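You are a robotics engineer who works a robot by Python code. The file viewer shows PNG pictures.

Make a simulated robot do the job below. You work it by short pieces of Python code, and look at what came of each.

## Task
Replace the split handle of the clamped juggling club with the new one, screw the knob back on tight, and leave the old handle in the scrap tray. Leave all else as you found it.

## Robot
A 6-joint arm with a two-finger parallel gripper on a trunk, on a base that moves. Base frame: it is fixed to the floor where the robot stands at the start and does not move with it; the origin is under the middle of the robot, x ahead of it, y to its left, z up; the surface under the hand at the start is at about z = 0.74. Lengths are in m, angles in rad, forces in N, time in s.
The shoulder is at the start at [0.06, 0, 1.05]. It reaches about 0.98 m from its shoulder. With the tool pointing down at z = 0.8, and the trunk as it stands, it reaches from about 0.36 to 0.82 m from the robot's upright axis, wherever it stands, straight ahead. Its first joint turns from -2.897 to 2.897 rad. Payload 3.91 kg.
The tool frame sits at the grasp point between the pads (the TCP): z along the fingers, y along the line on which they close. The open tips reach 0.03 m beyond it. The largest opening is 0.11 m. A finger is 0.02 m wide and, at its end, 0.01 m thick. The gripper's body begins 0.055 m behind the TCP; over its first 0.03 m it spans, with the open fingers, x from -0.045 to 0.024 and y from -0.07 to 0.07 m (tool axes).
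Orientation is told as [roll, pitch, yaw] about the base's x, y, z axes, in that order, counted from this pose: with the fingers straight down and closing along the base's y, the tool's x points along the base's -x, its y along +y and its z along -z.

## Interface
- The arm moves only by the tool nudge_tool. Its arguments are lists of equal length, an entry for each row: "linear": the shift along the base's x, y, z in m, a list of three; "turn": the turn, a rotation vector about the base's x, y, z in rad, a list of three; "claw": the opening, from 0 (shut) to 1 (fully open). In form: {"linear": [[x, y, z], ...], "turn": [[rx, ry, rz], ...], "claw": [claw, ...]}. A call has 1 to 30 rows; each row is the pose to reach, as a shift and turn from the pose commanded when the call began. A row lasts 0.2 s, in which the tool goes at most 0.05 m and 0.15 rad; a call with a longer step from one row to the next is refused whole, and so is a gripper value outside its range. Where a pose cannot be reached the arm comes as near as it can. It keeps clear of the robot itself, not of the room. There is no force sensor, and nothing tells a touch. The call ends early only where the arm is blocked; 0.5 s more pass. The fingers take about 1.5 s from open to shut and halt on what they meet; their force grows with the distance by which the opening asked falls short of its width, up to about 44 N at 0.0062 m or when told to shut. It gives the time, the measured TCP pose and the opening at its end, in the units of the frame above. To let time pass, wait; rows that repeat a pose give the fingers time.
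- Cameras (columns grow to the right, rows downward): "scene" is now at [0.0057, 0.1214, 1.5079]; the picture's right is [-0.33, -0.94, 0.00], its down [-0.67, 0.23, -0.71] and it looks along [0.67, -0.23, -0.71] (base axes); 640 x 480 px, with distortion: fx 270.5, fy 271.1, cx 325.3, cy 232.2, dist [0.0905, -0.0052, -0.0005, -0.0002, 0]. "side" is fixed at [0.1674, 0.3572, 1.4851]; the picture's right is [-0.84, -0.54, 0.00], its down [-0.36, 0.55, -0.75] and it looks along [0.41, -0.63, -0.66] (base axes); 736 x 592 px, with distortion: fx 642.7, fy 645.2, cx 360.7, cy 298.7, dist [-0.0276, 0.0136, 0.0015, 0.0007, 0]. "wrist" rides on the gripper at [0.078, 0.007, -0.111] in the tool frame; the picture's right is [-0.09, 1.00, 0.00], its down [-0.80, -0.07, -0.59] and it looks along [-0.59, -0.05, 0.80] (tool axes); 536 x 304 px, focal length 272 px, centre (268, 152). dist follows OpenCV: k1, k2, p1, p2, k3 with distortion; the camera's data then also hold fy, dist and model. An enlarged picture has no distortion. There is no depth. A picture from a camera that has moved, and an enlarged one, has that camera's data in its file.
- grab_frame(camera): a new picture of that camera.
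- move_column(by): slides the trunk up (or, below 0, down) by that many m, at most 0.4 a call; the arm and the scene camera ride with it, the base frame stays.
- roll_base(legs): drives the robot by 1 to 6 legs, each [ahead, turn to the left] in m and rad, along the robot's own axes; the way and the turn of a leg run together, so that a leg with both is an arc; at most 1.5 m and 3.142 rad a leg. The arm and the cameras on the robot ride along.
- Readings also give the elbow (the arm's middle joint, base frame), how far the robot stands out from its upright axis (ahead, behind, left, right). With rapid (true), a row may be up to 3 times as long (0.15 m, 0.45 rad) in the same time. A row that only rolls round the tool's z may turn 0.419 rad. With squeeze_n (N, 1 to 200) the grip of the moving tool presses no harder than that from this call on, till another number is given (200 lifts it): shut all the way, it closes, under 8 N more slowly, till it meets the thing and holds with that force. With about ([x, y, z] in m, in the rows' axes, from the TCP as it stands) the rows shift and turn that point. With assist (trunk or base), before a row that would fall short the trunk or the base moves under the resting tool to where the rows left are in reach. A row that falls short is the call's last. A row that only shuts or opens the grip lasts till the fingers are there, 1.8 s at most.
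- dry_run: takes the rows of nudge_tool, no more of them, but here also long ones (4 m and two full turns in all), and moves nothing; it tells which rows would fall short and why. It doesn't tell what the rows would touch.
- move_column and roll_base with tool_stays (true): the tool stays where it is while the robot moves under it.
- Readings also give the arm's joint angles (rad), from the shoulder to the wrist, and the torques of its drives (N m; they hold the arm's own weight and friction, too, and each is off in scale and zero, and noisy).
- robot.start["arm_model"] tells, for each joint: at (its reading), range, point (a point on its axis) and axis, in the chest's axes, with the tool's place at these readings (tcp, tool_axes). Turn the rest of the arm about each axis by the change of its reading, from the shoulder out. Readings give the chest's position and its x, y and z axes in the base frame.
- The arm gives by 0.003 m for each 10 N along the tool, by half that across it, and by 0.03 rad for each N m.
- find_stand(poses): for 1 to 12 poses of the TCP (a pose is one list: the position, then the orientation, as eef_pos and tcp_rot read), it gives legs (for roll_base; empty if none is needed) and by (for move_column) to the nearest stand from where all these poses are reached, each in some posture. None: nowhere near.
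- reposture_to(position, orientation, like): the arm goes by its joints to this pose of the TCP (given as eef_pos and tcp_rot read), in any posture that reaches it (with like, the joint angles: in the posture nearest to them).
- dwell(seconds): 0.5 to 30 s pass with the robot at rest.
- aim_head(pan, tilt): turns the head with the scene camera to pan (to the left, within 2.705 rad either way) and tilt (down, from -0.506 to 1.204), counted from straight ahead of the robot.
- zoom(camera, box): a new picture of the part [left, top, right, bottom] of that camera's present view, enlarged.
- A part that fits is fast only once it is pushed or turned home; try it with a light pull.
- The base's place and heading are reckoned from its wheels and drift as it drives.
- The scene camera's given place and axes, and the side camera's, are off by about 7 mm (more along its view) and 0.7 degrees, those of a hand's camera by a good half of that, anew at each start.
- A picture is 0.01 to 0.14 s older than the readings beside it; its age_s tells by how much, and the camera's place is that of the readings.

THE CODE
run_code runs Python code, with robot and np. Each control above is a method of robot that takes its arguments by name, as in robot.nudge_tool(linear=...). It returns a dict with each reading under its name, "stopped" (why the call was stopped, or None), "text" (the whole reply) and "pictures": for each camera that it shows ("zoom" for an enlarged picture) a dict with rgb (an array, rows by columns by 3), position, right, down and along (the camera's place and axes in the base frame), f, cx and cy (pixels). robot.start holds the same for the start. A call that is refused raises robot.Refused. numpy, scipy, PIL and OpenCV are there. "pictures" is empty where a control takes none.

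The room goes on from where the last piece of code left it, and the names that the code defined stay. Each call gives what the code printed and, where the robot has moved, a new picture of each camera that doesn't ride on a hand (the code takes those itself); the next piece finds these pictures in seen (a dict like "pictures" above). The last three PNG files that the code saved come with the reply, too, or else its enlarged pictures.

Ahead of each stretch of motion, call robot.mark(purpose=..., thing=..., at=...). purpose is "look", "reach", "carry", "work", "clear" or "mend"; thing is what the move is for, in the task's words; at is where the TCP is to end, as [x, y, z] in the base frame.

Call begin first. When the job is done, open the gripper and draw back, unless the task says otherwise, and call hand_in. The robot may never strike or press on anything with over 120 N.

Request:
begin()

```text
The code runs in /workdir/runs/start0.
time: 0.0
eef_pos: [0.4055, -0.234, 0.9582]
tcp_rot: [-0.001, 0.0, 0.0]
gripper_width: 0.1099
joint angles: [0.597, 0.29, 0.0, 2.152, 0.0, 0.7, -0.597]
joint torques: [-0.15, -14.36, 0.07, -6.82, -0.1, -0.03, -0.09]
elbow: [0.1841, -0.0845, 1.4233]
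trunk travel left (down, up): [-0.475, 0.135]
robot x, y, heading: [0.0002, -0.0004, -0.001]
stands out: [0.466, 0.26, 0.263, 0.305]
chest position: [-0.0, 0.0002, 1.0487]
chest axes: [[1.0, 0.0001, -0.0001], [-0.0001, 1.0, 0.0], [0.0001, 0.0, 1.0]]
head pan, tilt: [-0.335, 0.787]
at 0 s; pictures: scene, side
```

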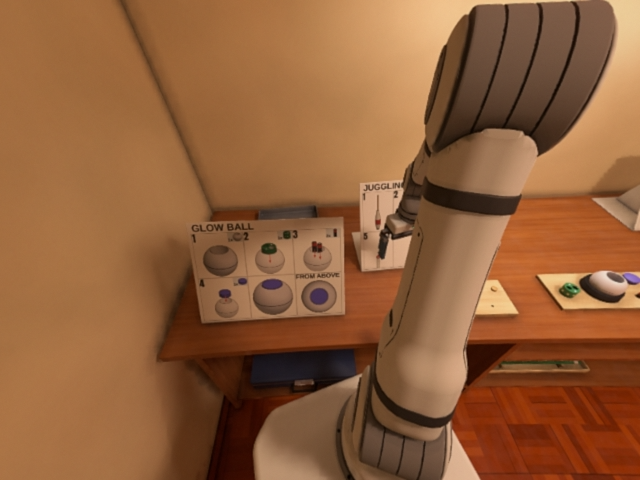

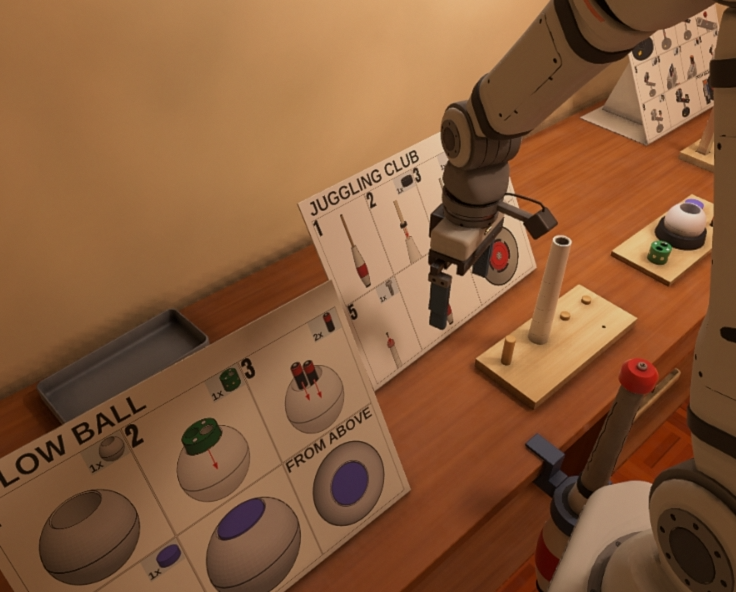

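```python
import json
from PIL import Image
def show(d):
    for k,v in d.items():
        if k=='pictures':
            for c,p in v.items():
                print(c,{a:(b if a!='rgb' else b.shape) for a,b in p.items()})
        else: print(k,v)
show(robot.start)
def save(p,name):
    Image.fromarray(p['rgb']).save(name)
r=robot.zoom(camera='side',box=[290,120,550,400]); save(r['pictures']['zoom'],'a.png')
r=robot.zoom(camera='side',box=[500,340,700,590]); save(r['pictures']['zoom'],'b.png')
r=robot.grab_frame(camera='wrist'); save(r['pictures']['wrist'],'c.png'); show(r)
```

```text
stopped None
text time: 0.0
eef_pos: [0.4055, -0.234, 0.9582]
tcp_rot: [-0.001, 0.0, 0.0]
gripper_width: 0.1099
joint angles: [0.597, 0.29, 0.0, 2.152, 0.0, 0.7, -0.597]
joint torques: [-0.15, -14.36, 0.07, -6.82, -0.1, -0.03, -0.09]
elbow: [0.1841, -0.0845, 1.4233]
trunk travel left (down, up): [-0.475, 0.135]
robot x, y, heading: [0.0002, -0.0004, -0.001]
stands out: [0.466, 0.26, 0.263, 0.305]
chest position: [-0.0, 0.0002, 1.0487]
chest axes: [[1.0, 0.0001, -0.0001], [-0.0001, 1.0, 0.0], [0.0001, 0.0, 1.0]]
head pan, tilt: [-0.335, 0.787]
time 0.0
eef_pos [0.4055, -0.234, 0.9582]
tcp_rot [-0.001, 0.0, 0.0]
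gripper_width 0.1099
joint angles [0.597, 0.29, 0.0, 2.152, 0.0, 0.7, -0.597]
joint torques [-0.15, -14.36, 0.07, -6.82, -0.1, -0.03, -0.09]
elbow [0.1841, -0.0845, 1.4233]
trunk travel left (down, up) [-0.475, 0.135]
robot x, y, heading [0.0002, -0.0004, -0.001]
stands out [0.466, 0.26, 0.263, 0.305]
chest position [-0.0, 0.0002, 1.0487]
chest axes [[1.0, 0.0001, -0.0001], [-0.0001, 1.0, 0.0], [0.0001, 0.0, 1.0]]
head pan, tilt [-0.335, 0.787]
scene {'position': array([0.0057, 0.1214, 1.5079]), 'right': array([-0.3292, -0.9443,  0.    ]), 'down': array([-0.6694,  0.2333, -0.7054]), 'along': array([ 0.666 , -0.2322, -0.7089]), 'f': 270.5, 'cx': 325.3, 'cy': 232.2, 'fy': 271.1, 'dist': array([ 0.0905, -0.0052, -0.0005, -0.0002,  0.    ]), 'model': 'radial', 'age_s': 0.115, 'rgb': (480, 640, 3)}
wrist {'position': array([ 0.3283, -0.2287,  1.0699]), 'right': array([ 0.0882,  0.9961, -0.001 ]), 'down': array([ 0.8011, -0.0704,  0.5943]), 'along': array([ 0.5919, -0.0532, -0.8042]), 'f': 271.6, 'cx': 268.0, 'cy': 152.0, 'age_s': 0.119, 'rgb': (304, 536, 3)}
side {'position': array([0.1674, 0.3572, 1.4851]), 'right': array([-0.8388, -0.5444,  0.    ]), 'down': array([-0.3595,  0.5539, -0.751 ]), 'along': array([ 0.4088, -0.6299, -0.6603]), 'f': 642.7, 'cx': 360.7, 'cy': 298.7, 'fy': 645.2, 'dist': array([-0.0276,  0.0136,  0.0015,  0.0007,  0.    ]), 'model': 'radial', 'age_s': 0.141, 'rgb': (592, 736, 3)}
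arm_model {'at': [0.5962, 0.2892, 0.0, 2.15217, 0.0, 0.7004, -0.5962], 'range': [[-2.86234, 2.86234], [-1.46608, 2.05949], [0.0, 0.0], [0.03491, 2.56563], [-2.86234, 2.86234], [-2.00713, 2.00713], [-3.00197, 3.00197]], 'point': [[0.0599, 0.0, -0.1598], [0.0599, 0.0, 0.0002], [0.0882, -0.0192, 0.1152], [0.1842, -0.0844, 0.3728], [0.2713, -0.1435, 0.3066], [0.4055, -0.2345, 0.1142], [0.4055, -0.2345, 0.0442]], 'axis': [[0.0001, 0.0, -1.0], [0.5615, 0.8274, 0.0], [0.0, 0.0, 0.0], [0.5615, 0.8274, 0.0], [0.5333, -0.3619, -0.7646], [0.5615, 0.8275, 0.0], [0.0, 0.0, -1.0]], 'slides': [False, False, False, False, False, False, False], 'tcp': [0.4055, -0.2345, -0.0908], 'tool_axes': [[-1.0, 0.0001, 0.0], [0.0001, 1.0, 0.0], [0.0, 0.0, -1.0]]}
stopped None
text taken
taken 
wrist {'position': array([ 0.3283, -0.2287,  1.0699]), 'right': array([ 0.0882,  0.9961, -0.001 ]), 'down': array([ 0.8011, -0.0704,  0.5943]), 'along': array([ 0.5919, -0.0532, -0.8042]), 'f': 271.6, 'cx': 268.0, 'cy': 152.0, 'age_s': 0.119, 'rgb': (304, 536, 3)}
at 0 s; pictures: a.png, b.png, c.png
```

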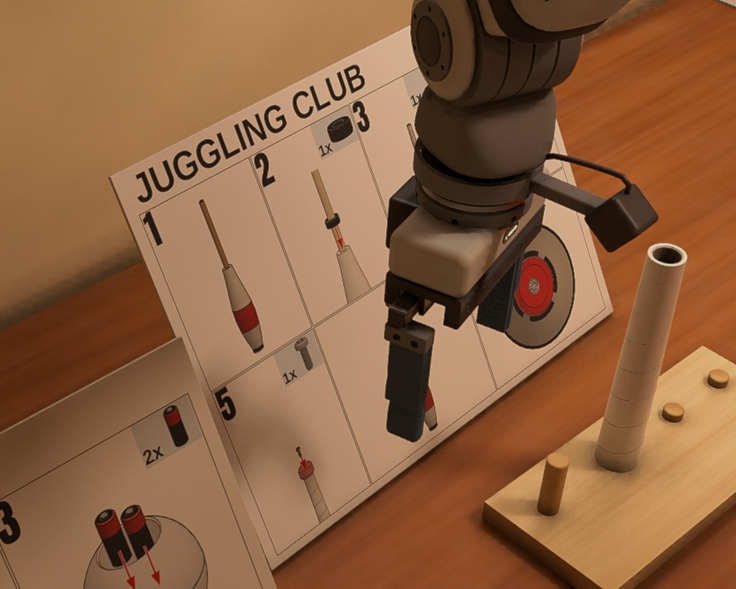

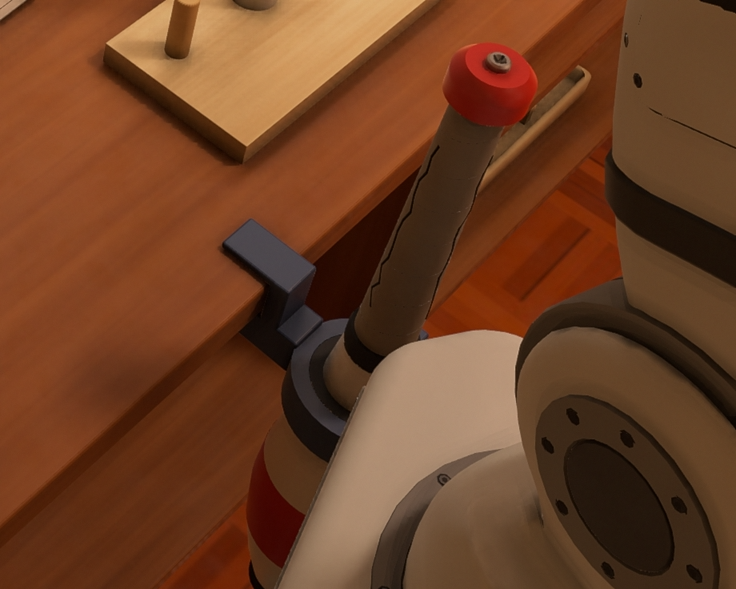

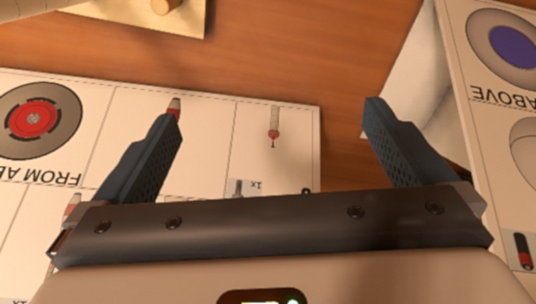

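```python
r=robot.zoom(camera='side',box=[600,340,680,405]); save(r['pictures']['zoom'],'a.png')
r=robot.zoom(camera='side',box=[465,225,655,410]); save(r['pictures']['zoom'],'b.png')
r=robot.zoom(camera='side',box=[560,0,736,300]); save(r['pictures']['zoom'],'c.png')
```

```text
at 0 s; pictures: a.png, b.png, c.png
```

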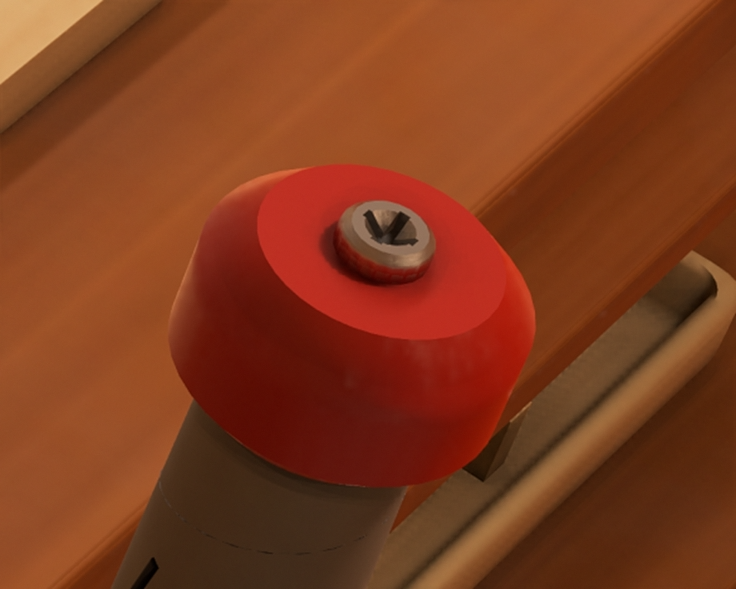

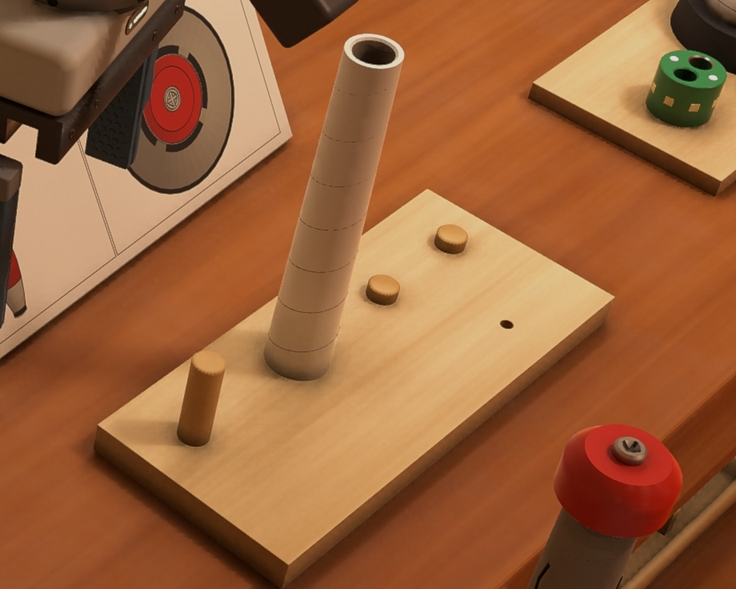

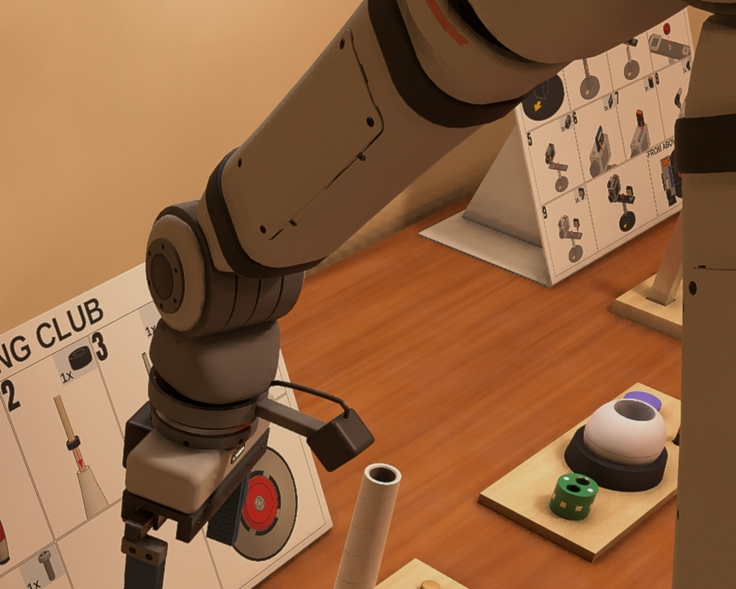

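```python
r=robot.zoom(camera='scene',box=[460,170,640,400]); save(r['pictures']['zoom'],'a.png')
r=robot.zoom(camera='scene',box=[230,160,430,290]); save(r['pictures']['zoom'],'b.png')
r=robot.zoom(camera='wrist',box=[0,0,340,230]); save(r['pictures']['zoom'],'c.png')
```

```text
at 0 s; pictures: a.png, b.png, c.png
```

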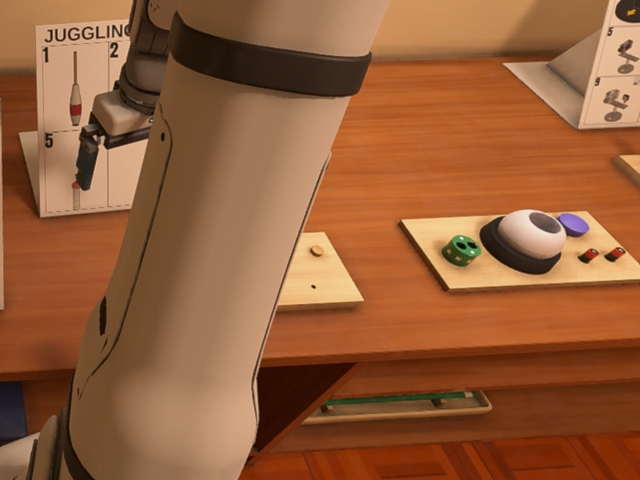

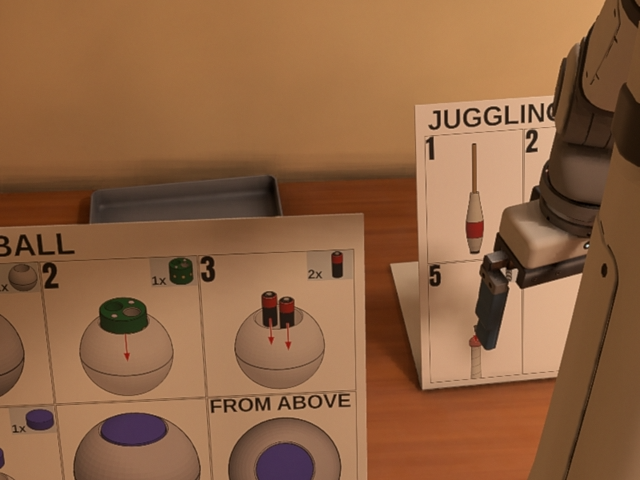

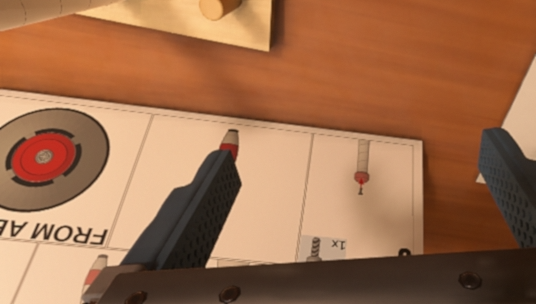

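```python
r=robot.zoom(camera='scene',box=[480,335,600,425]); save(r['pictures']['zoom'],'a.png')
r=robot.zoom(camera='scene',box=[220,320,380,440]); save(r['pictures']['zoom'],'b.png')
r=robot.zoom(camera='side',box=[20,290,240,450]); save(r['pictures']['zoom'],'c.png')
```

```text
at 0 s; pictures: a.png, b.png, c.png
```

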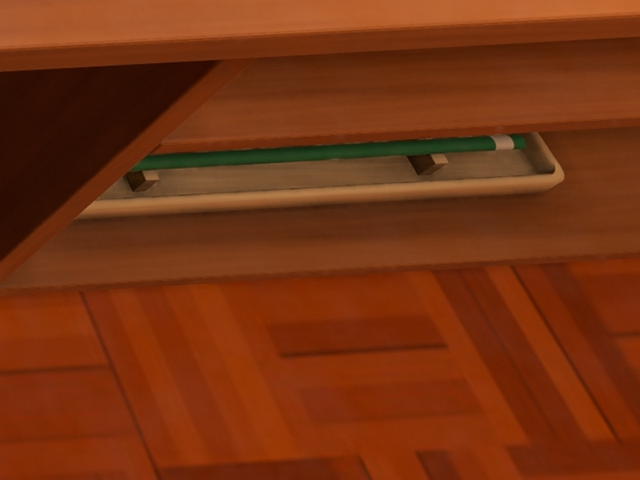

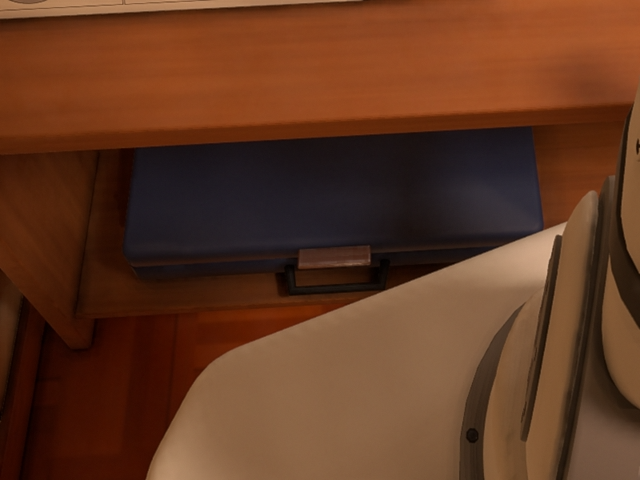

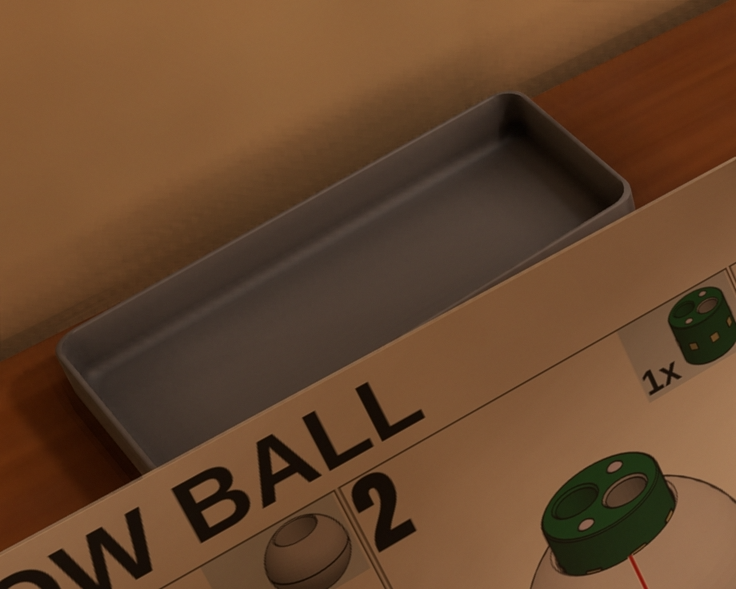

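```python
import cv2
def ray(p,u,v):
    f=p['f']; fy=p.get('fy',f)
    if 'dist' in p and p['dist'] is not None and np.any(p['dist']):
        K=np.array([[f,0,p['cx']],[0,fy,p['cy']],[0,0,1.]])
        x,y=cv2.undistortPoints(np.array([[[u,v]]],float),K,np.array(p['dist'],float))[0,0]
    else: x,y=(u-p['cx'])/f,(v-p['cy'])/fy
    d=np.array(p['along'])+x*np.array(p['right'])+y*np.array(p['down'])
    return np.array(p['position']),d/np.linalg.norm(d)
def onz(p,u,v,z):
    o,d=ray(p,u,v); return o+d*(z-o[2])/d[2]
def proj(p,X):
    X=np.array(X,float)-p['position']
    x,y,z=X@p['right'],X@p['down'],X@p['along']
    x/=z;y/=z
    if 'dist' in p and p['dist'] is not None:
        k1,k2,p1,p2,k3=p['dist']; r2=x*x+y*y; k=1+k1*r2+k2*r2**2+k3*r2**3
        x,y=x*k+2*p1*x*y+p2*(r2+2*x*x), y*k+p1*(r2+2*y*y)+2*p2*x*y
    return np.array([p['cx']+p['f']*x,p['cy']+p.get('fy',p['f'])*y])
def tri(obs):
    A=np.zeros((3,3));b=np.zeros(3)
    for p,u,v in obs:
        o,d=ray(p,u,v);M=np.eye(3)-np.outer(d,d);A+=M;b+=M@o
    X=np.linalg.solve(A,b)
    return X,[float(np.linalg.norm(np.cross(X-ray(p,u,v)[0],ray(p,u,v)[1]))) for p,u,v in obs]
np.set_printoptions(precision=4,suppress=True)
S0=robot.start['pictures']['side']; C0=robot.start['pictures']['scene']; W0=robot.start['pictures']['wrist']
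for n,u,v,z in [('peg tall base',507,361,.755),('new handle base',540,339,.755),('short1',565,317,.755),('short2',586,301,.755),('hole',604,327,.755),('clamp top',540,445,.75),('tray corner',176,310,.77),('tray c2',38,385,.77),('tray c3',209,340,.77)]:
    print(n,onz(S0,u,v,z))
for z in [.8,.85,.9,.95,1.0]: print(z,onz(S0,643,367,z),onz(S0,562,241,z))
print(tri([(S0,604,327),(C0,460+313*230/480*640/640*1-0,170+287*230/480)]))
robot.mark(purpose='look',thing='the desk, for a tool',at=[0.4055,-0.234,0.9582])
r=robot.aim_head(pan=-1.15,tilt=0.7); show(r)
```

```text
peg tall base [ 0.3497 -0.3406  0.755 ]
new handle base [ 0.3243 -0.4144  0.755 ]
short1 [ 0.3083 -0.4866  0.755 ]
short2 [ 0.2917 -0.5453  0.755 ]
hole [ 0.246  -0.4984  0.755 ]
clamp top [ 0.2494 -0.2235  0.75  ]
tray corner [ 0.8516 -0.1349  0.77  ]
tray c2 [0.9047 0.0939 0.77  ]
tray c3 [ 0.7571 -0.1129  0.77  ]
0.8 [ 0.1682 -0.394   0.8   ] [ 0.3728 -0.6257  0.8   ]
0.85 [ 0.1681 -0.3391  0.85  ] [ 0.3578 -0.554   0.85  ]
0.9 [ 0.1681 -0.2843  0.9   ] [ 0.3428 -0.4823  0.9   ]
0.95 [ 0.168  -0.2295  0.95  ] [ 0.3278 -0.4105  0.95  ]
1.0 [ 0.168  -0.1747  1.    ] [ 0.3128 -0.3388  1.    ]
(array([ 0.2582, -1.1327,  0.3493]), [0.110600580789589, 0.11060058078958918])
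stopped None
text time: 1.5
eef_pos: [0.4055, -0.234, 0.9582]
tcp_rot: [-0.001, 0.0, 0.0]
gripper_width: 0.1099
joint angles: [0.597, 0.29, 0.0, 2.152, 0.0, 0.7, -0.597]
joint torques: [-0.18, -14.32, -0.01, -6.97, -0.08, -0.06, -0.06]
elbow: [0.1841, -0.0845, 1.4233]
trunk travel left (down, up): [-0.475, 0.135]
robot x, y, heading: [0.0002, -0.0004, -0.001]
stands out: [0.466, 0.26, 0.263, 0.305]
chest position: [-0.0, 0.0002, 1.0487]
chest axes: [[1.0, 0.0001, -0.0001], [-0.0001, 1.0, 0.0], [0.0001, 0.0, 1.0]]
head pan, tilt: [-1.148, 0.7]
time 1.5
eef_pos [0.4055, -0.234, 0.9582]
tcp_rot [-0.001, 0.0, 0.0]
gripper_width 0.1099
joint angles [0.597, 0.29, 0.0, 2.152, 0.0, 0.7, -0.597]
joint torques [-0.18, -14.32, -0.01, -6.97, -0.08, -0.06, -0.06]
elbow [0.1841, -0.0845, 1.4233]
trunk travel left (down, up) [-0.475, 0.135]
robot x, y, heading [0.0002, -0.0004, -0.001]
stands out [0.466, 0.26, 0.263, 0.305]
chest position [-0.0, 0.0002, 1.0487]
chest axes [[1.0, 0.0001, -0.0001], [-0.0001, 1.0, 0.0], [0.0001, 0.0, 1.0]]
head pan, tilt [-1.148, 0.7]
at 2 s; pictures: scene, side
```

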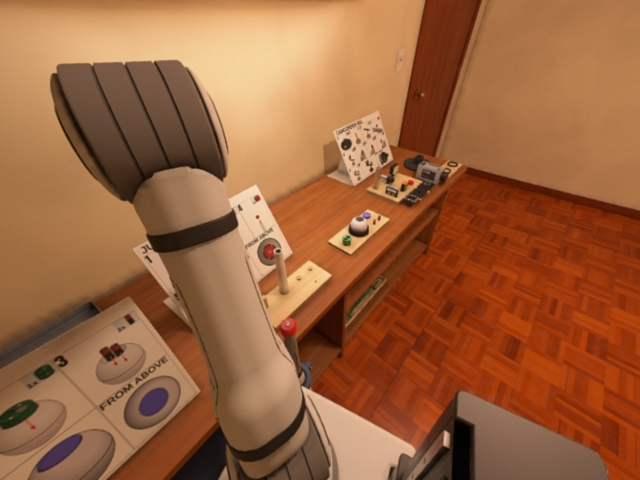

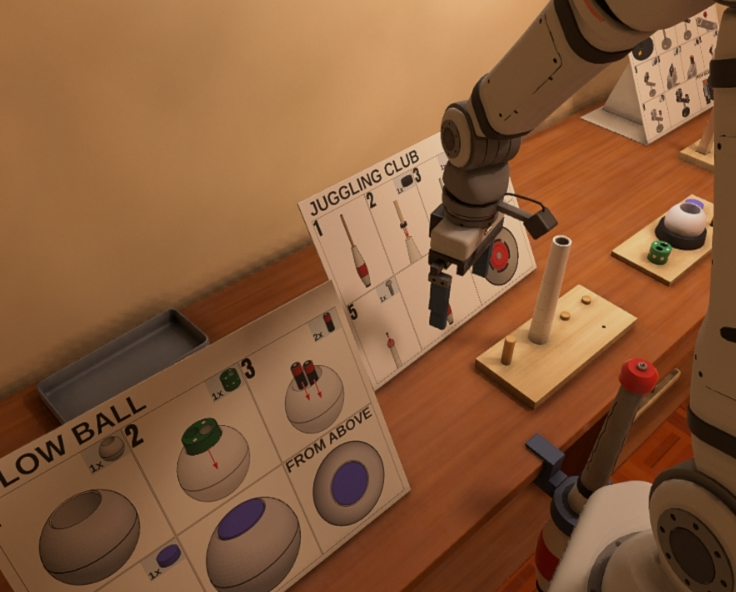

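```python
C1=seen['scene']
r=robot.zoom(camera='scene',box=[320,100,480,220]); save(r['pictures']['zoom'],'a.png')
r=robot.zoom(camera='scene',box=[220,180,360,310]); Z1=r['pictures']['zoom']; save(Z1,'b.png')
r=robot.zoom(camera='scene',box=[240,300,350,400]); Z2=r['pictures']['zoom']; save(Z2,'c.png')
for p in (C1,Z1,Z2): print({a:b for a,b in p.items() if a!='rgb'})
```

```text
{'position': array([-0.039 ,  0.0668,  1.5156]), 'right': array([-0.9122, -0.4097,  0.0001]), 'down': array([-0.2642,  0.5881, -0.7644]), 'along': array([ 0.3131, -0.6973, -0.6447]), 'f': 270.5, 'cx': 325.3, 'cy': 232.2, 'fy': 271.1, 'dist': array([ 0.0905, -0.0052, -0.0005, -0.0002,  0.    ]), 'model': 'radial', 'age_s': 0.117}
{'position': array([-0.039 ,  0.0668,  1.5156]), 'right': array([-0.9122, -0.4097,  0.0001]), 'down': array([-0.2642,  0.5881, -0.7644]), 'along': array([ 0.3131, -0.6973, -0.6447]), 'f': 1008.2, 'cx': 449.0, 'cy': 192.9, 'age_s': 0.117}
{'position': array([-0.039 ,  0.0668,  1.5156]), 'right': array([-0.9122, -0.4097,  0.0001]), 'down': array([-0.2642,  0.5881, -0.7644]), 'along': array([ 0.3131, -0.6973, -0.6447]), 'f': 1358.4, 'cx': 469.5, 'cy': -335.2, 'age_s': 0.117}
at 2 s; pictures: a.png, b.png, c.png
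```

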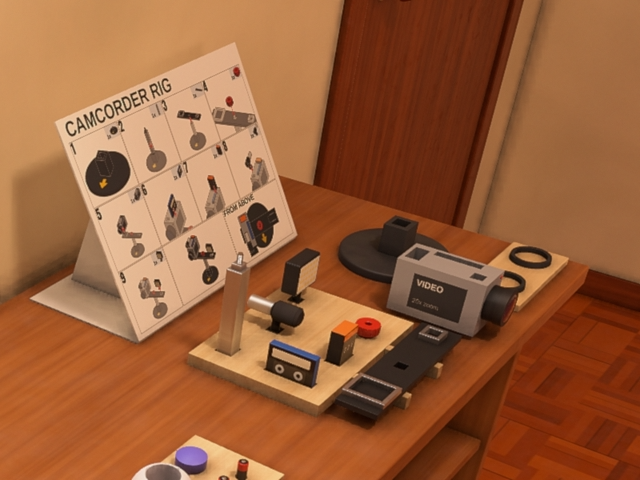

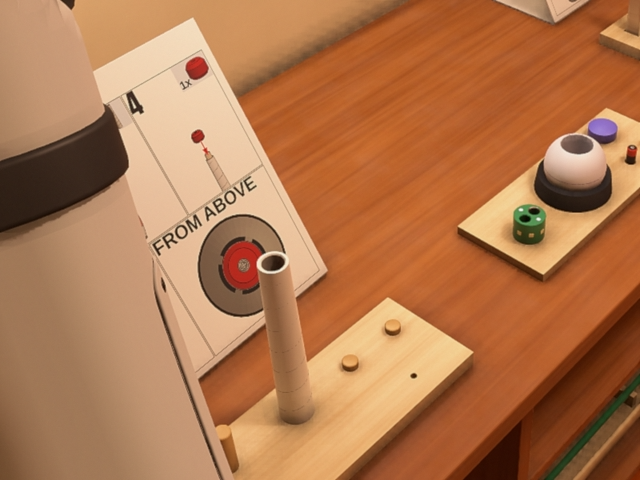

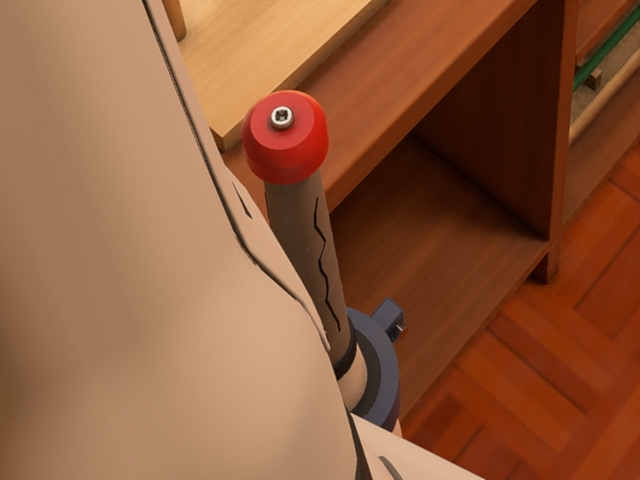

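```python
def Z(cam,box,name=None):
    p=robot.zoom(camera=cam,box=box)['pictures']['zoom']
    if name: save(p,name)
    return p
ZS_knob=Z('side',[578,335,700,433],'a.png')
ZC_knob=Z('scene',[255,300,335,360],'b.png')
ZS_board=Z('side',[465,225,655,410],'c.png')
```

```text
at 2 s; pictures: a.png, b.png, c.png
```

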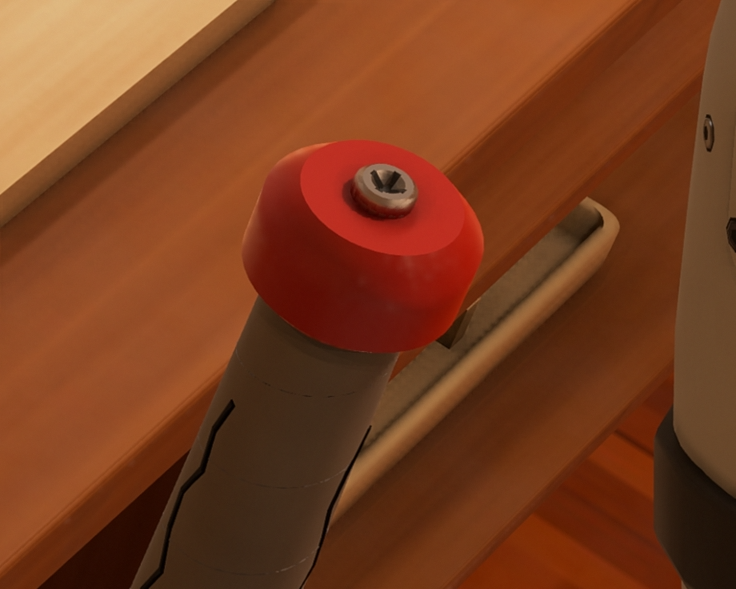

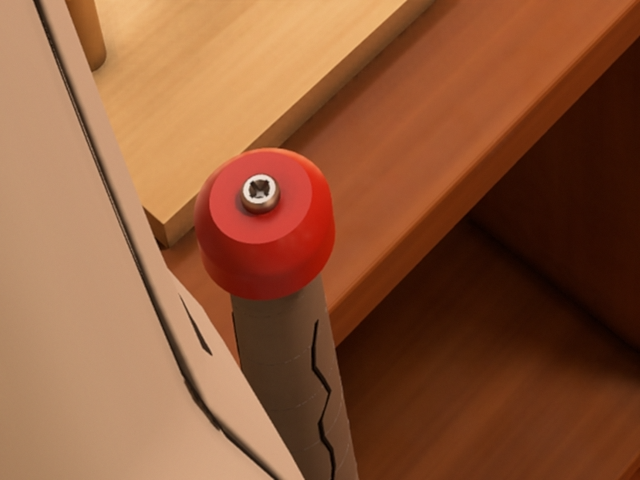

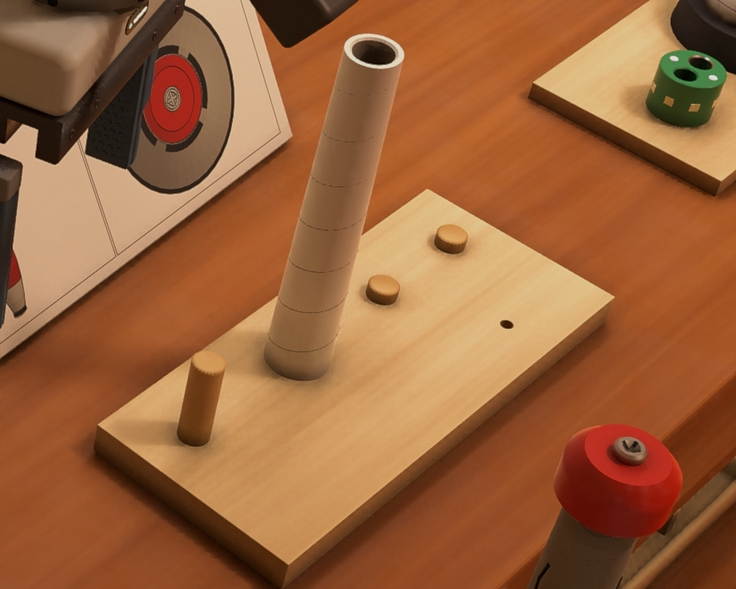

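```python
pts={'screw':[(ZS_knob,387,182),(ZC_knob,259.5,189)],
'newtop':[(ZS_board,374,51),(Z1,273,262)],
'short1':[(ZS_board,383,284),(Z1,350,360)],
'short2':[(ZS_board,451,234),(Z1,392.5,325)],
'hole':[(ZS_board,506.5,324.5),(Z1,413.5,376)],
'bc_far':[(ZS_board,428,189),(Z1,388,297)],
'bc_right':[(ZS_board,615,297),(Z1,474,352)],
'bc_near':[(ZS_board,288,566),(ZC_knob,163,224)],
}
P={}
for k,o in pts.items():
    X,e=tri(o);P[k]=X;print(k,X,np.round(e,4))
# sizes
def size(p,X,px): return px*((X-p['position'])@p['along'])/p['f']
print('head d',size(ZS_knob,P['screw'],65),size(ZC_knob,P['screw'],40))
print('knob d',size(ZS_knob,P['screw'],236),size(ZC_knob,P['screw'],139))
print('handle top d',size(ZS_board,P['newtop'],60), 'bore',size(ZS_board,P['newtop'],44))
print('peg d',size(ZS_board,P['short1'],33),'hole',size(ZS_board,P['hole'],13), 'handle base',size(ZS_board,P['short1'],66))
```

```text
screw [ 0.1696 -0.1977  0.9815] [0.0005 0.0005]
newtop [ 0.3263 -0.4041  0.955 ] [0. 0.]
short1 [ 0.3068 -0.4722  0.773 ] [0.0003 0.0003]
short2 [ 0.2899 -0.5288  0.7734] [0.0004 0.0004]
hole [ 0.245  -0.4835  0.7674] [0.0002 0.0002]
bc_far [ 0.3135 -0.5654  0.768 ] [0.0002 0.0002]
bc_right [ 0.2045 -0.5345  0.7671] [0.0002 0.0002]
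bc_near [ 0.2805 -0.2778  0.7643] [0.0004 0.0004]
head d 0.011589293895867594 0.010867861978993046
knob d 0.042078051683457726 0.03776582037700083
handle top d 0.026266355485333025 bore 0.019261994022577552
peg d 0.016951168718327404 hole 0.006585797443042087 handle base 0.03390233743665481
at 2 s; pictures: none, as the robot has not moved
```

```python
pts={'glow TR':[(C0,344,217),(S0,333,281)],'glow BR':[(C0,345,314),(S0,410,490)],
'jug TL':[(C0,360,182),(S0,298,203)],'jug BL':[(C0,362,272),(S0,376,389)],'jug BR':[(Z1,327,271),(S0,536,268)],
'tray FR':[(C0,315.5,205.5),(S0,175,311)],'tray FL':[(C0,258.5,210),(S0,38,386)],
'glow TR1':[(C1,130,297),(S0,333,281)],'glow BR1':[(C1,200,391),(S0,410,490)],'tray FR1':[(C1,91,301),(S0,175,311)],
}
for k,o in pts.items():
    X,e=tri(o);P[k]=X;print(k,X,np.round(e,4))
print('glow TL',onz(C0,187,224,P['glow TR'][2]),'BL',onz(C0,202,323,.75))
print('jug TR',onz(Z1,192,18,P['jug TL'][2]))
print('tray NR',onz(S0,209,341,P['tray FR'][2]))
for u,v in [(400,590),(520,485),(600,410),(700,318)]: print('edge',onz(S0,u,v,.75))
for u,v in [(160,358),(300,348),(500,341),(630,337)]: print('edge C',onz(C0,u,v,.75))
for u,v in [(212,211),(340,205),(560,198)]: print('back C',onz(C0,u,v,.75))
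for u,v in [(215,400),(205,480)]: print('wall floor',onz(C0,u,v,0.0))
import inspect
print([m for m in dir(robot) if not m.startswith('_')])
```

```text
glow TR [ 0.5084 -0.1077  1.0098] [0.0028 0.0028]
glow BR [ 0.3675 -0.0672  0.7495] [0.0025 0.0025]
jug TL [ 0.6405 -0.2147  1.0123] [0.0032 0.0032]
jug BL [ 0.4884 -0.179   0.7591] [0.0001 0.0001]
jug BR [ 0.3976 -0.5853  0.7537] [0.0004 0.0004]
tray FR [ 0.8444 -0.1271  0.7821] [0.0038 0.0038]
tray FL [0.8864 0.1008 0.7891] [0.0022 0.0022]
glow TR1 [ 0.5068 -0.1065  1.0081] [0.0002 0.0002]
glow BR1 [ 0.3657 -0.065   0.7511] [0.0008 0.0008]
tray FR1 [ 0.852  -0.1327  0.7712] [0.0016 0.0016]
glow TL [0.6211 0.29   1.0098] BL [0.4848 0.3337 0.75  ]
jug TR [ 0.5423 -0.6161  1.0123]
tray NR [ 0.7456 -0.1033  0.7821]
edge [0.3104 0.0542 0.75  ]
edge [ 0.2482 -0.1495  0.75  ]
edge [ 0.1985 -0.329   0.75  ]
edge [ 0.1166 -0.6147  0.75  ]
edge C [0.422  0.4347 0.75  ]
edge C [0.3184 0.0858 0.75  ]
edge C [ 0.1647 -0.4401  0.75  ]
edge C [ 0.0789 -0.7639  0.75  ]
back C [0.9934 0.2825 0.75  ]
back C [ 0.855 -0.243  0.75 ]
back C [ 0.5826 -1.1315  0.75  ]
wall floor [0.5374 0.4892 0.    ]
wall floor [0.2743 0.5319 0.    ]
['Refused', 'start']
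at 2 s; pictures: none, as the robot has not moved
```

```python
cur=np.array([0.4055,-0.234,0.9582])
def dr(target,turn=(0,0,0)):
    try:
        r=robot.dry_run(linear=[list(np.array(target)-cur)],turn=[list(turn)],claw=[1.0]); print(target,r['text'])
    except robot.Refused as e: print('ref',e)
dr([0.17,-0.198,1.01]); dr([0.17,-0.198,1.18]); dr([0.245,-0.4835,0.80]); dr([0.827,-0.005,0.80])
for poses in ([[0.17,-0.198,1.01,0,0,0],[0.17,-0.198,0.96,0,0,0],[0.17,-0.198,1.18,0,0,0],[0.245,-0.4835,0.80,0,0,0],[0.307,-0.472,0.80,0,0,0]],
   [[0.17,-0.198,1.01,0,0,0],[0.17,-0.198,0.96,0,0,0],[0.17,-0.198,1.18,0,0,0],[0.245,-0.4835,0.80,0,0,0],[0.307,-0.472,0.80,0,0,0],[0.82,-0.005,0.80,0,-0.4,0]]):
    print(robot.find_stand(poses=poses)['text'])
for u,v in [(255,445),(262,422),(278,408),(360,375)]: print('plate',onz(C0,u,v,.87))
for u,v in [(305,388),(415,447)]: print('plate1',onz(C1,u,v,.87))
for u,v in [(640,481),(605,487),(585,505),(555,590)]: print('plateS',onz(S0,u,v,.87))
```

```text
[0.17, -0.198, 1.01] would fall short: row 1 (row 1: joint 3 at its end (1 is at the shoulder); short by 0.029 m and 0.0 rad; the last pose is in reach with the trunk moved by -0.05 m; with assist the robot looks for a place from which the rows are in reach)
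[0.17, -0.198, 1.18] would fall short: row 1 (row 1: the arm would meet the robot's body; short by 0.032 m and 0.0 rad; the last pose is in reach with the trunk moved by 0.1 m; with assist the robot looks for a place from which the rows are in reach)
[0.245, -0.4835, 0.8] every row is in reach
[0.827, -0.005, 0.8] every row is in reach
legs: [[0.0, 0.464], [-0.1677, 0.0], [0.0, -0.464]]
by: 0.0
legs: None
by: None
plate [0.1339 0.2116 0.87  ]
plate [0.1624 0.1948 0.87  ]
plate [0.1735 0.1619 0.87  ]
plate [ 0.1726 -0.0158  0.87  ]
plate1 [ 0.1006 -0.137   0.87  ]
plate1 [-0.1299 -0.1371  0.87  ]
plateS [ 0.1256 -0.1433  0.87  ]
plateS [ 0.1559 -0.1149  0.87  ]
plateS [ 0.1672 -0.0816  0.87  ]
plateS [0.1619 0.0228 0.87  ]
at 2 s; pictures: scene, side
```

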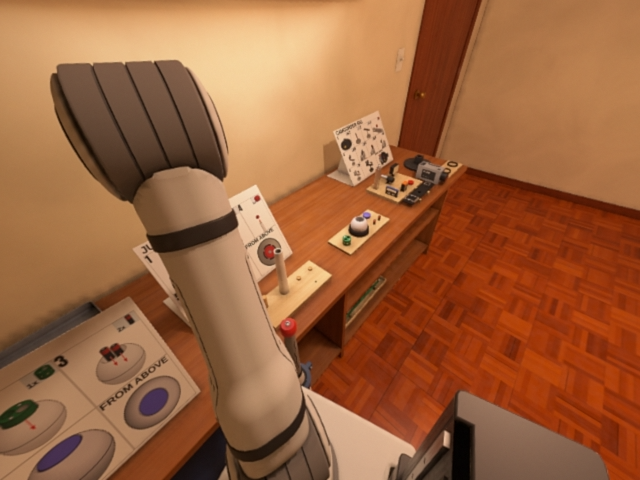

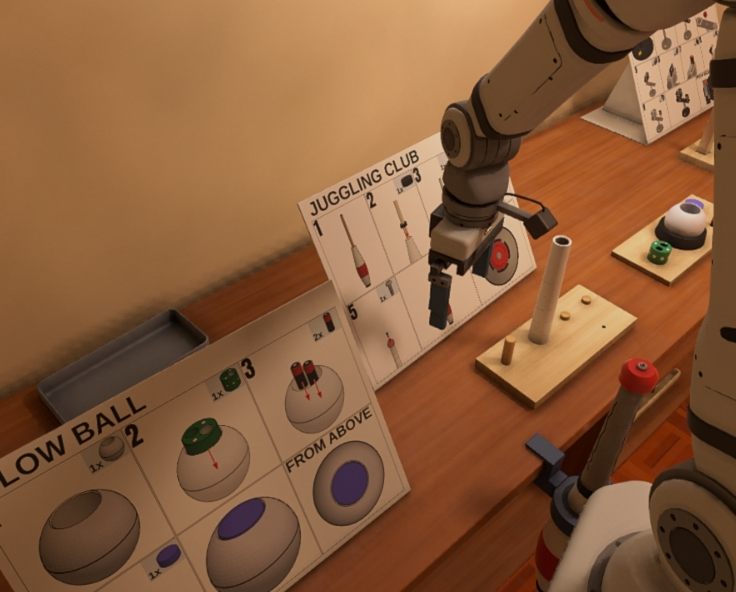

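```python
robot.mark(purpose='look',thing='the floor behind the robot',at=[0.4055,-0.234,0.9582])
r=robot.aim_head(pan=2.7,tilt=1.0); print(r['text'])
```

```text
time: 5.1
eef_pos: [0.4055, -0.234, 0.9582]
tcp_rot: [-0.001, 0.0, 0.0]
gripper_width: 0.1099
joint angles: [0.597, 0.29, 0.0, 2.152, 0.0, 0.7, -0.597]
joint torques: [-0.13, -14.41, 0.02, -6.82, -0.1, 0.0, -0.05]
elbow: [0.1841, -0.0845, 1.4233]
trunk travel left (down, up): [-0.475, 0.135]
robot x, y, heading: [0.0002, -0.0004, -0.001]
stands out: [0.466, 0.26, 0.271, 0.305]
chest position: [-0.0, 0.0002, 1.0487]
chest axes: [[1.0, 0.0001, -0.0001], [-0.0001, 1.0, 0.0], [0.0001, 0.0, 1.0]]
head pan, tilt: [2.7, 1.0]
at 5 s; pictures: scene, side
```

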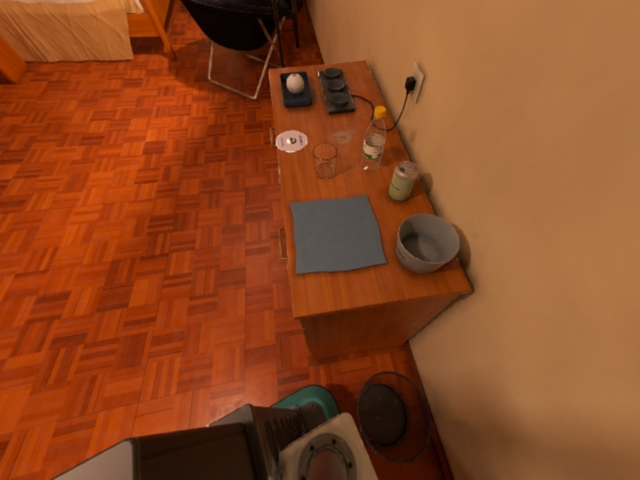

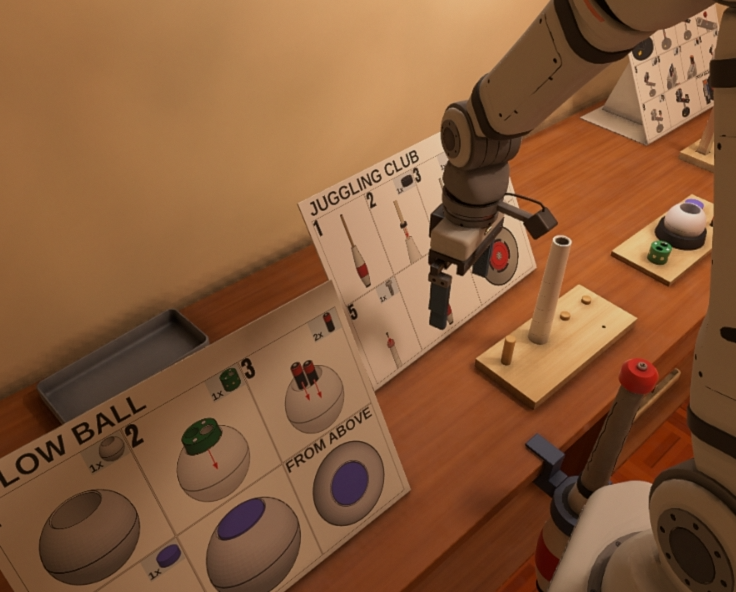

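```python
CB=seen['scene']
print({a:b for a,b in CB.items() if a!='rgb'})
for n,u,v,zs in [('cab floor L',316,361,[0]),('cab floor R',408,342,[0]),('cab top L',294,317,[.5,.6,.7,.75]),('cab top R',474,291,[.5,.6,.7,.75]),('cab far L',268,69,[.6,.7]),('basket bottom',382,415,[0]),('basket rim L',357,410,[.25,.3]),('basket rim top',390,372,[.25,.3]),('teal',315,386,[0,.1,.2,.3]),('teal2',338,405,[0,.1,.2,.3]),('teal3',272,405,[0,.1,.2,.3])]:
    print(n,[onz(CB,u,v,z) for z in zs])
Z('scene',[230,330,450,480],'a.png')
```

```text
{'position': array([-0.1433,  0.1817,  1.4907]), 'right': array([0.4275, 0.904 , 0.    ]), 'down': array([ 0.7608, -0.3598, -0.5402]), 'along': array([-0.4884,  0.2309, -0.8415]), 'f': 270.5, 'cx': 325.3, 'cy': 232.2, 'fy': 271.1, 'dist': array([ 0.0905, -0.0052, -0.0005, -0.0002,  0.    ]), 'model': 'radial', 'age_s': 0.109}
cab floor L [array([-0.3451,  0.2262,  0.    ])]
cab floor R [array([-0.2262,  0.6883,  0.    ])]
cab top L [array([-0.4395,  0.1972,  0.5   ]), array([-0.4096,  0.1957,  0.6   ]), array([-0.3797,  0.1941,  0.7   ]), array([-0.3647,  0.1933,  0.75  ])]
cab top R [array([-0.2464,  0.8433,  0.5   ]), array([-0.236 ,  0.7765,  0.6   ]), array([-0.2256,  0.7097,  0.7   ]), array([-0.2204,  0.6763,  0.75  ])]
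cab far L [array([-1.8642,  0.6128,  0.6   ]), array([-1.671 ,  0.5644,  0.7   ])]
basket bottom [array([-0.0291,  0.4066,  0.    ])]
basket rim L [array([-0.0995,  0.2922,  0.25  ]), array([-0.1012,  0.2877,  0.3   ])]
basket rim top [array([-0.1506,  0.4724,  0.25  ]), array([-0.1503,  0.4607,  0.3   ])]
teal [array([-0.2528,  0.1798,  0.    ]), array([-0.2455,  0.18  ,  0.1   ]), array([-0.2381,  0.1801,  0.2   ]), array([-0.2308,  0.1802,  0.3   ])]
teal2 [array([-0.1426,  0.2452,  0.    ]), array([-0.1427,  0.2409,  0.1   ]), array([-0.1427,  0.2367,  0.2   ]), array([-0.1428,  0.2324,  0.3   ])]
teal3 [array([-0.2722, -0.0245,  0.    ]), array([-0.2635, -0.0106,  0.1   ]), array([-0.2549,  0.0032,  0.2   ]), array([-0.2462,  0.017 ,  0.3   ])]
at 5 s; pictures: a.png
```

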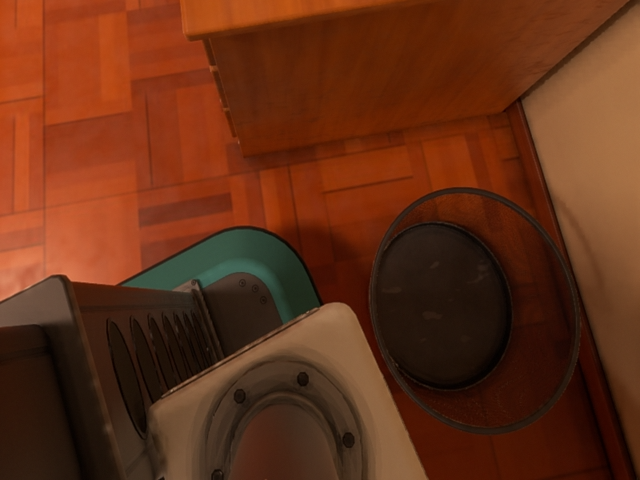

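```python
nv=np.array([0.96,-0.281,0]);nv/=np.linalg.norm(nv); tv=np.array([-nv[1],nv[0],0])
def nt(X): return np.array([X@nv,X@tv,X[2]])
ZB=Z('scene',[230,330,450,480])
for u,v in [(120,285),(170,257),(215,232),(240,227),(265,232),(290,249),(308,275),(323,302)]:
    print('base',[onz(ZB,u,v,z) for z in (0.08,.15,.25)])
for u,v in [(370,300),(376,255),(400,210),(460,188),(540,228),(580,320),(560,395),(490,433),(410,400),(380,350)]:
    print('rim',onz(ZB,u,v,.28))
for u,v in [(380,300),(440,222),(512,310),(450,390)]:
    print('bot',onz(ZB,u,v,.01))
for u,v in [(150,405),(320,305),(350,310),(430,478)]: print('plate',onz(ZB,u,v,.87),onz(ZB,u,v,1.0))
for u,v in [(0,300),(65,275)]: print('col',onz(ZB,u,v,1.1),onz(ZB,u,v,1.2))
print('cab',onz(ZB,243,155,0),nt(onz(ZB,243,155,0)),onz(ZB,505,110,0),nt(onz(ZB,505,110,0)),nt(onz(ZB,187,40,.75)))
print('desk foot L',nt(onz(C0,237,406,0)),'divider',nt(onz(Z2,546,283,0)),'right end',nt(onz(C1,428,252,0)))
for z in (0.06,0.1,0.14): print('shelf',nt(onz(Z2,550,241,z)),nt(onz(Z2,405,420,z)))
```

```text
base [array([-0.2627, -0.0216,  0.08  ]), array([-0.2567, -0.0116,  0.15  ]), array([-0.2483,  0.0029,  0.25  ])]
base [array([-0.2645,  0.0585,  0.08  ]), array([-0.2585,  0.0646,  0.15  ]), array([-0.2499,  0.0733,  0.25  ])]
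base [array([-0.2659,  0.1327,  0.08  ]), array([-0.2599,  0.1352,  0.15  ]), array([-0.2512,  0.1386,  0.25  ])]
base [array([-0.2557,  0.1701,  0.08  ]), array([-0.2501,  0.1706,  0.15  ]), array([-0.2422,  0.1715,  0.25  ])]
base [array([-0.2332,  0.2019,  0.08  ]), array([-0.2287,  0.2009,  0.15  ]), array([-0.2224,  0.1995,  0.25  ])]
base [array([-0.1965,  0.2267,  0.08  ]), array([-0.1939,  0.2245,  0.15  ]), array([-0.1901,  0.2213,  0.25  ])]
base [array([-0.1547,  0.2364,  0.08  ]), array([-0.1541,  0.2337,  0.15  ]), array([-0.1533,  0.2298,  0.25  ])]
base [array([-0.1149,  0.2412,  0.08  ]), array([-0.1163,  0.2383,  0.15  ]), array([-0.1183,  0.234 ,  0.25  ])]
rim [-0.0954  0.2874  0.28  ]
rim [-0.1352  0.3182  0.28  ]
rim [-0.1669  0.3723  0.28  ]
rim [-0.1552  0.4587  0.28  ]
rim [-0.0698  0.5284  0.28  ]
rim [0.0353 0.5145 0.28  ]
rim [0.0863 0.4471 0.28  ]
rim [0.0805 0.3513 0.28  ]
rim [0.0135 0.282  0.28  ]
rim [-0.0447  0.2735  0.28  ]
bot [-0.0781  0.325   0.01  ]
bot [-0.1296  0.4646  0.01  ]
bot [0.0199 0.502  0.01  ]
bot [0.0635 0.3635 0.01  ]
plate [-0.1288  0.0881  0.87  ] [-0.1318  0.1077  1.    ]
plate [-0.1302  0.2054  0.87  ] [-0.1329  0.2004  1.    ]
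plate [-0.1195  0.2216  0.87  ] [-0.1245  0.2133  1.    ]
plate [-0.0262  0.2252  0.87  ] [-0.0507  0.2161  1.    ]
col [-0.1923  0.0794  1.1   ] [-0.1798  0.1056  1.2   ]
col [-0.1894  0.106   1.1   ] [-0.1776  0.1254  1.2   ]
cab [-0.358   0.2173  0.    ] [-0.4046  0.108   0.    ] [-0.2286  0.6593  0.    ] [-0.4046  0.5685  0.    ] [-0.3986  0.0838  0.75  ]
desk foot L [0.3464 0.5128 0.    ] divider [ 0.3454 -0.5496  0.    ] right end [ 0.336  -1.6563  0.    ]
shelf [ 0.355  -0.5655  0.06  ] [ 0.3516 -0.325   0.06  ]
shelf [ 0.3437 -0.5485  0.1   ] [ 0.3404 -0.3146  0.1   ]
shelf [ 0.3324 -0.5315  0.14  ] [ 0.3292 -0.3042  0.14  ]
at 5 s; pictures: 032_zoom.png
```

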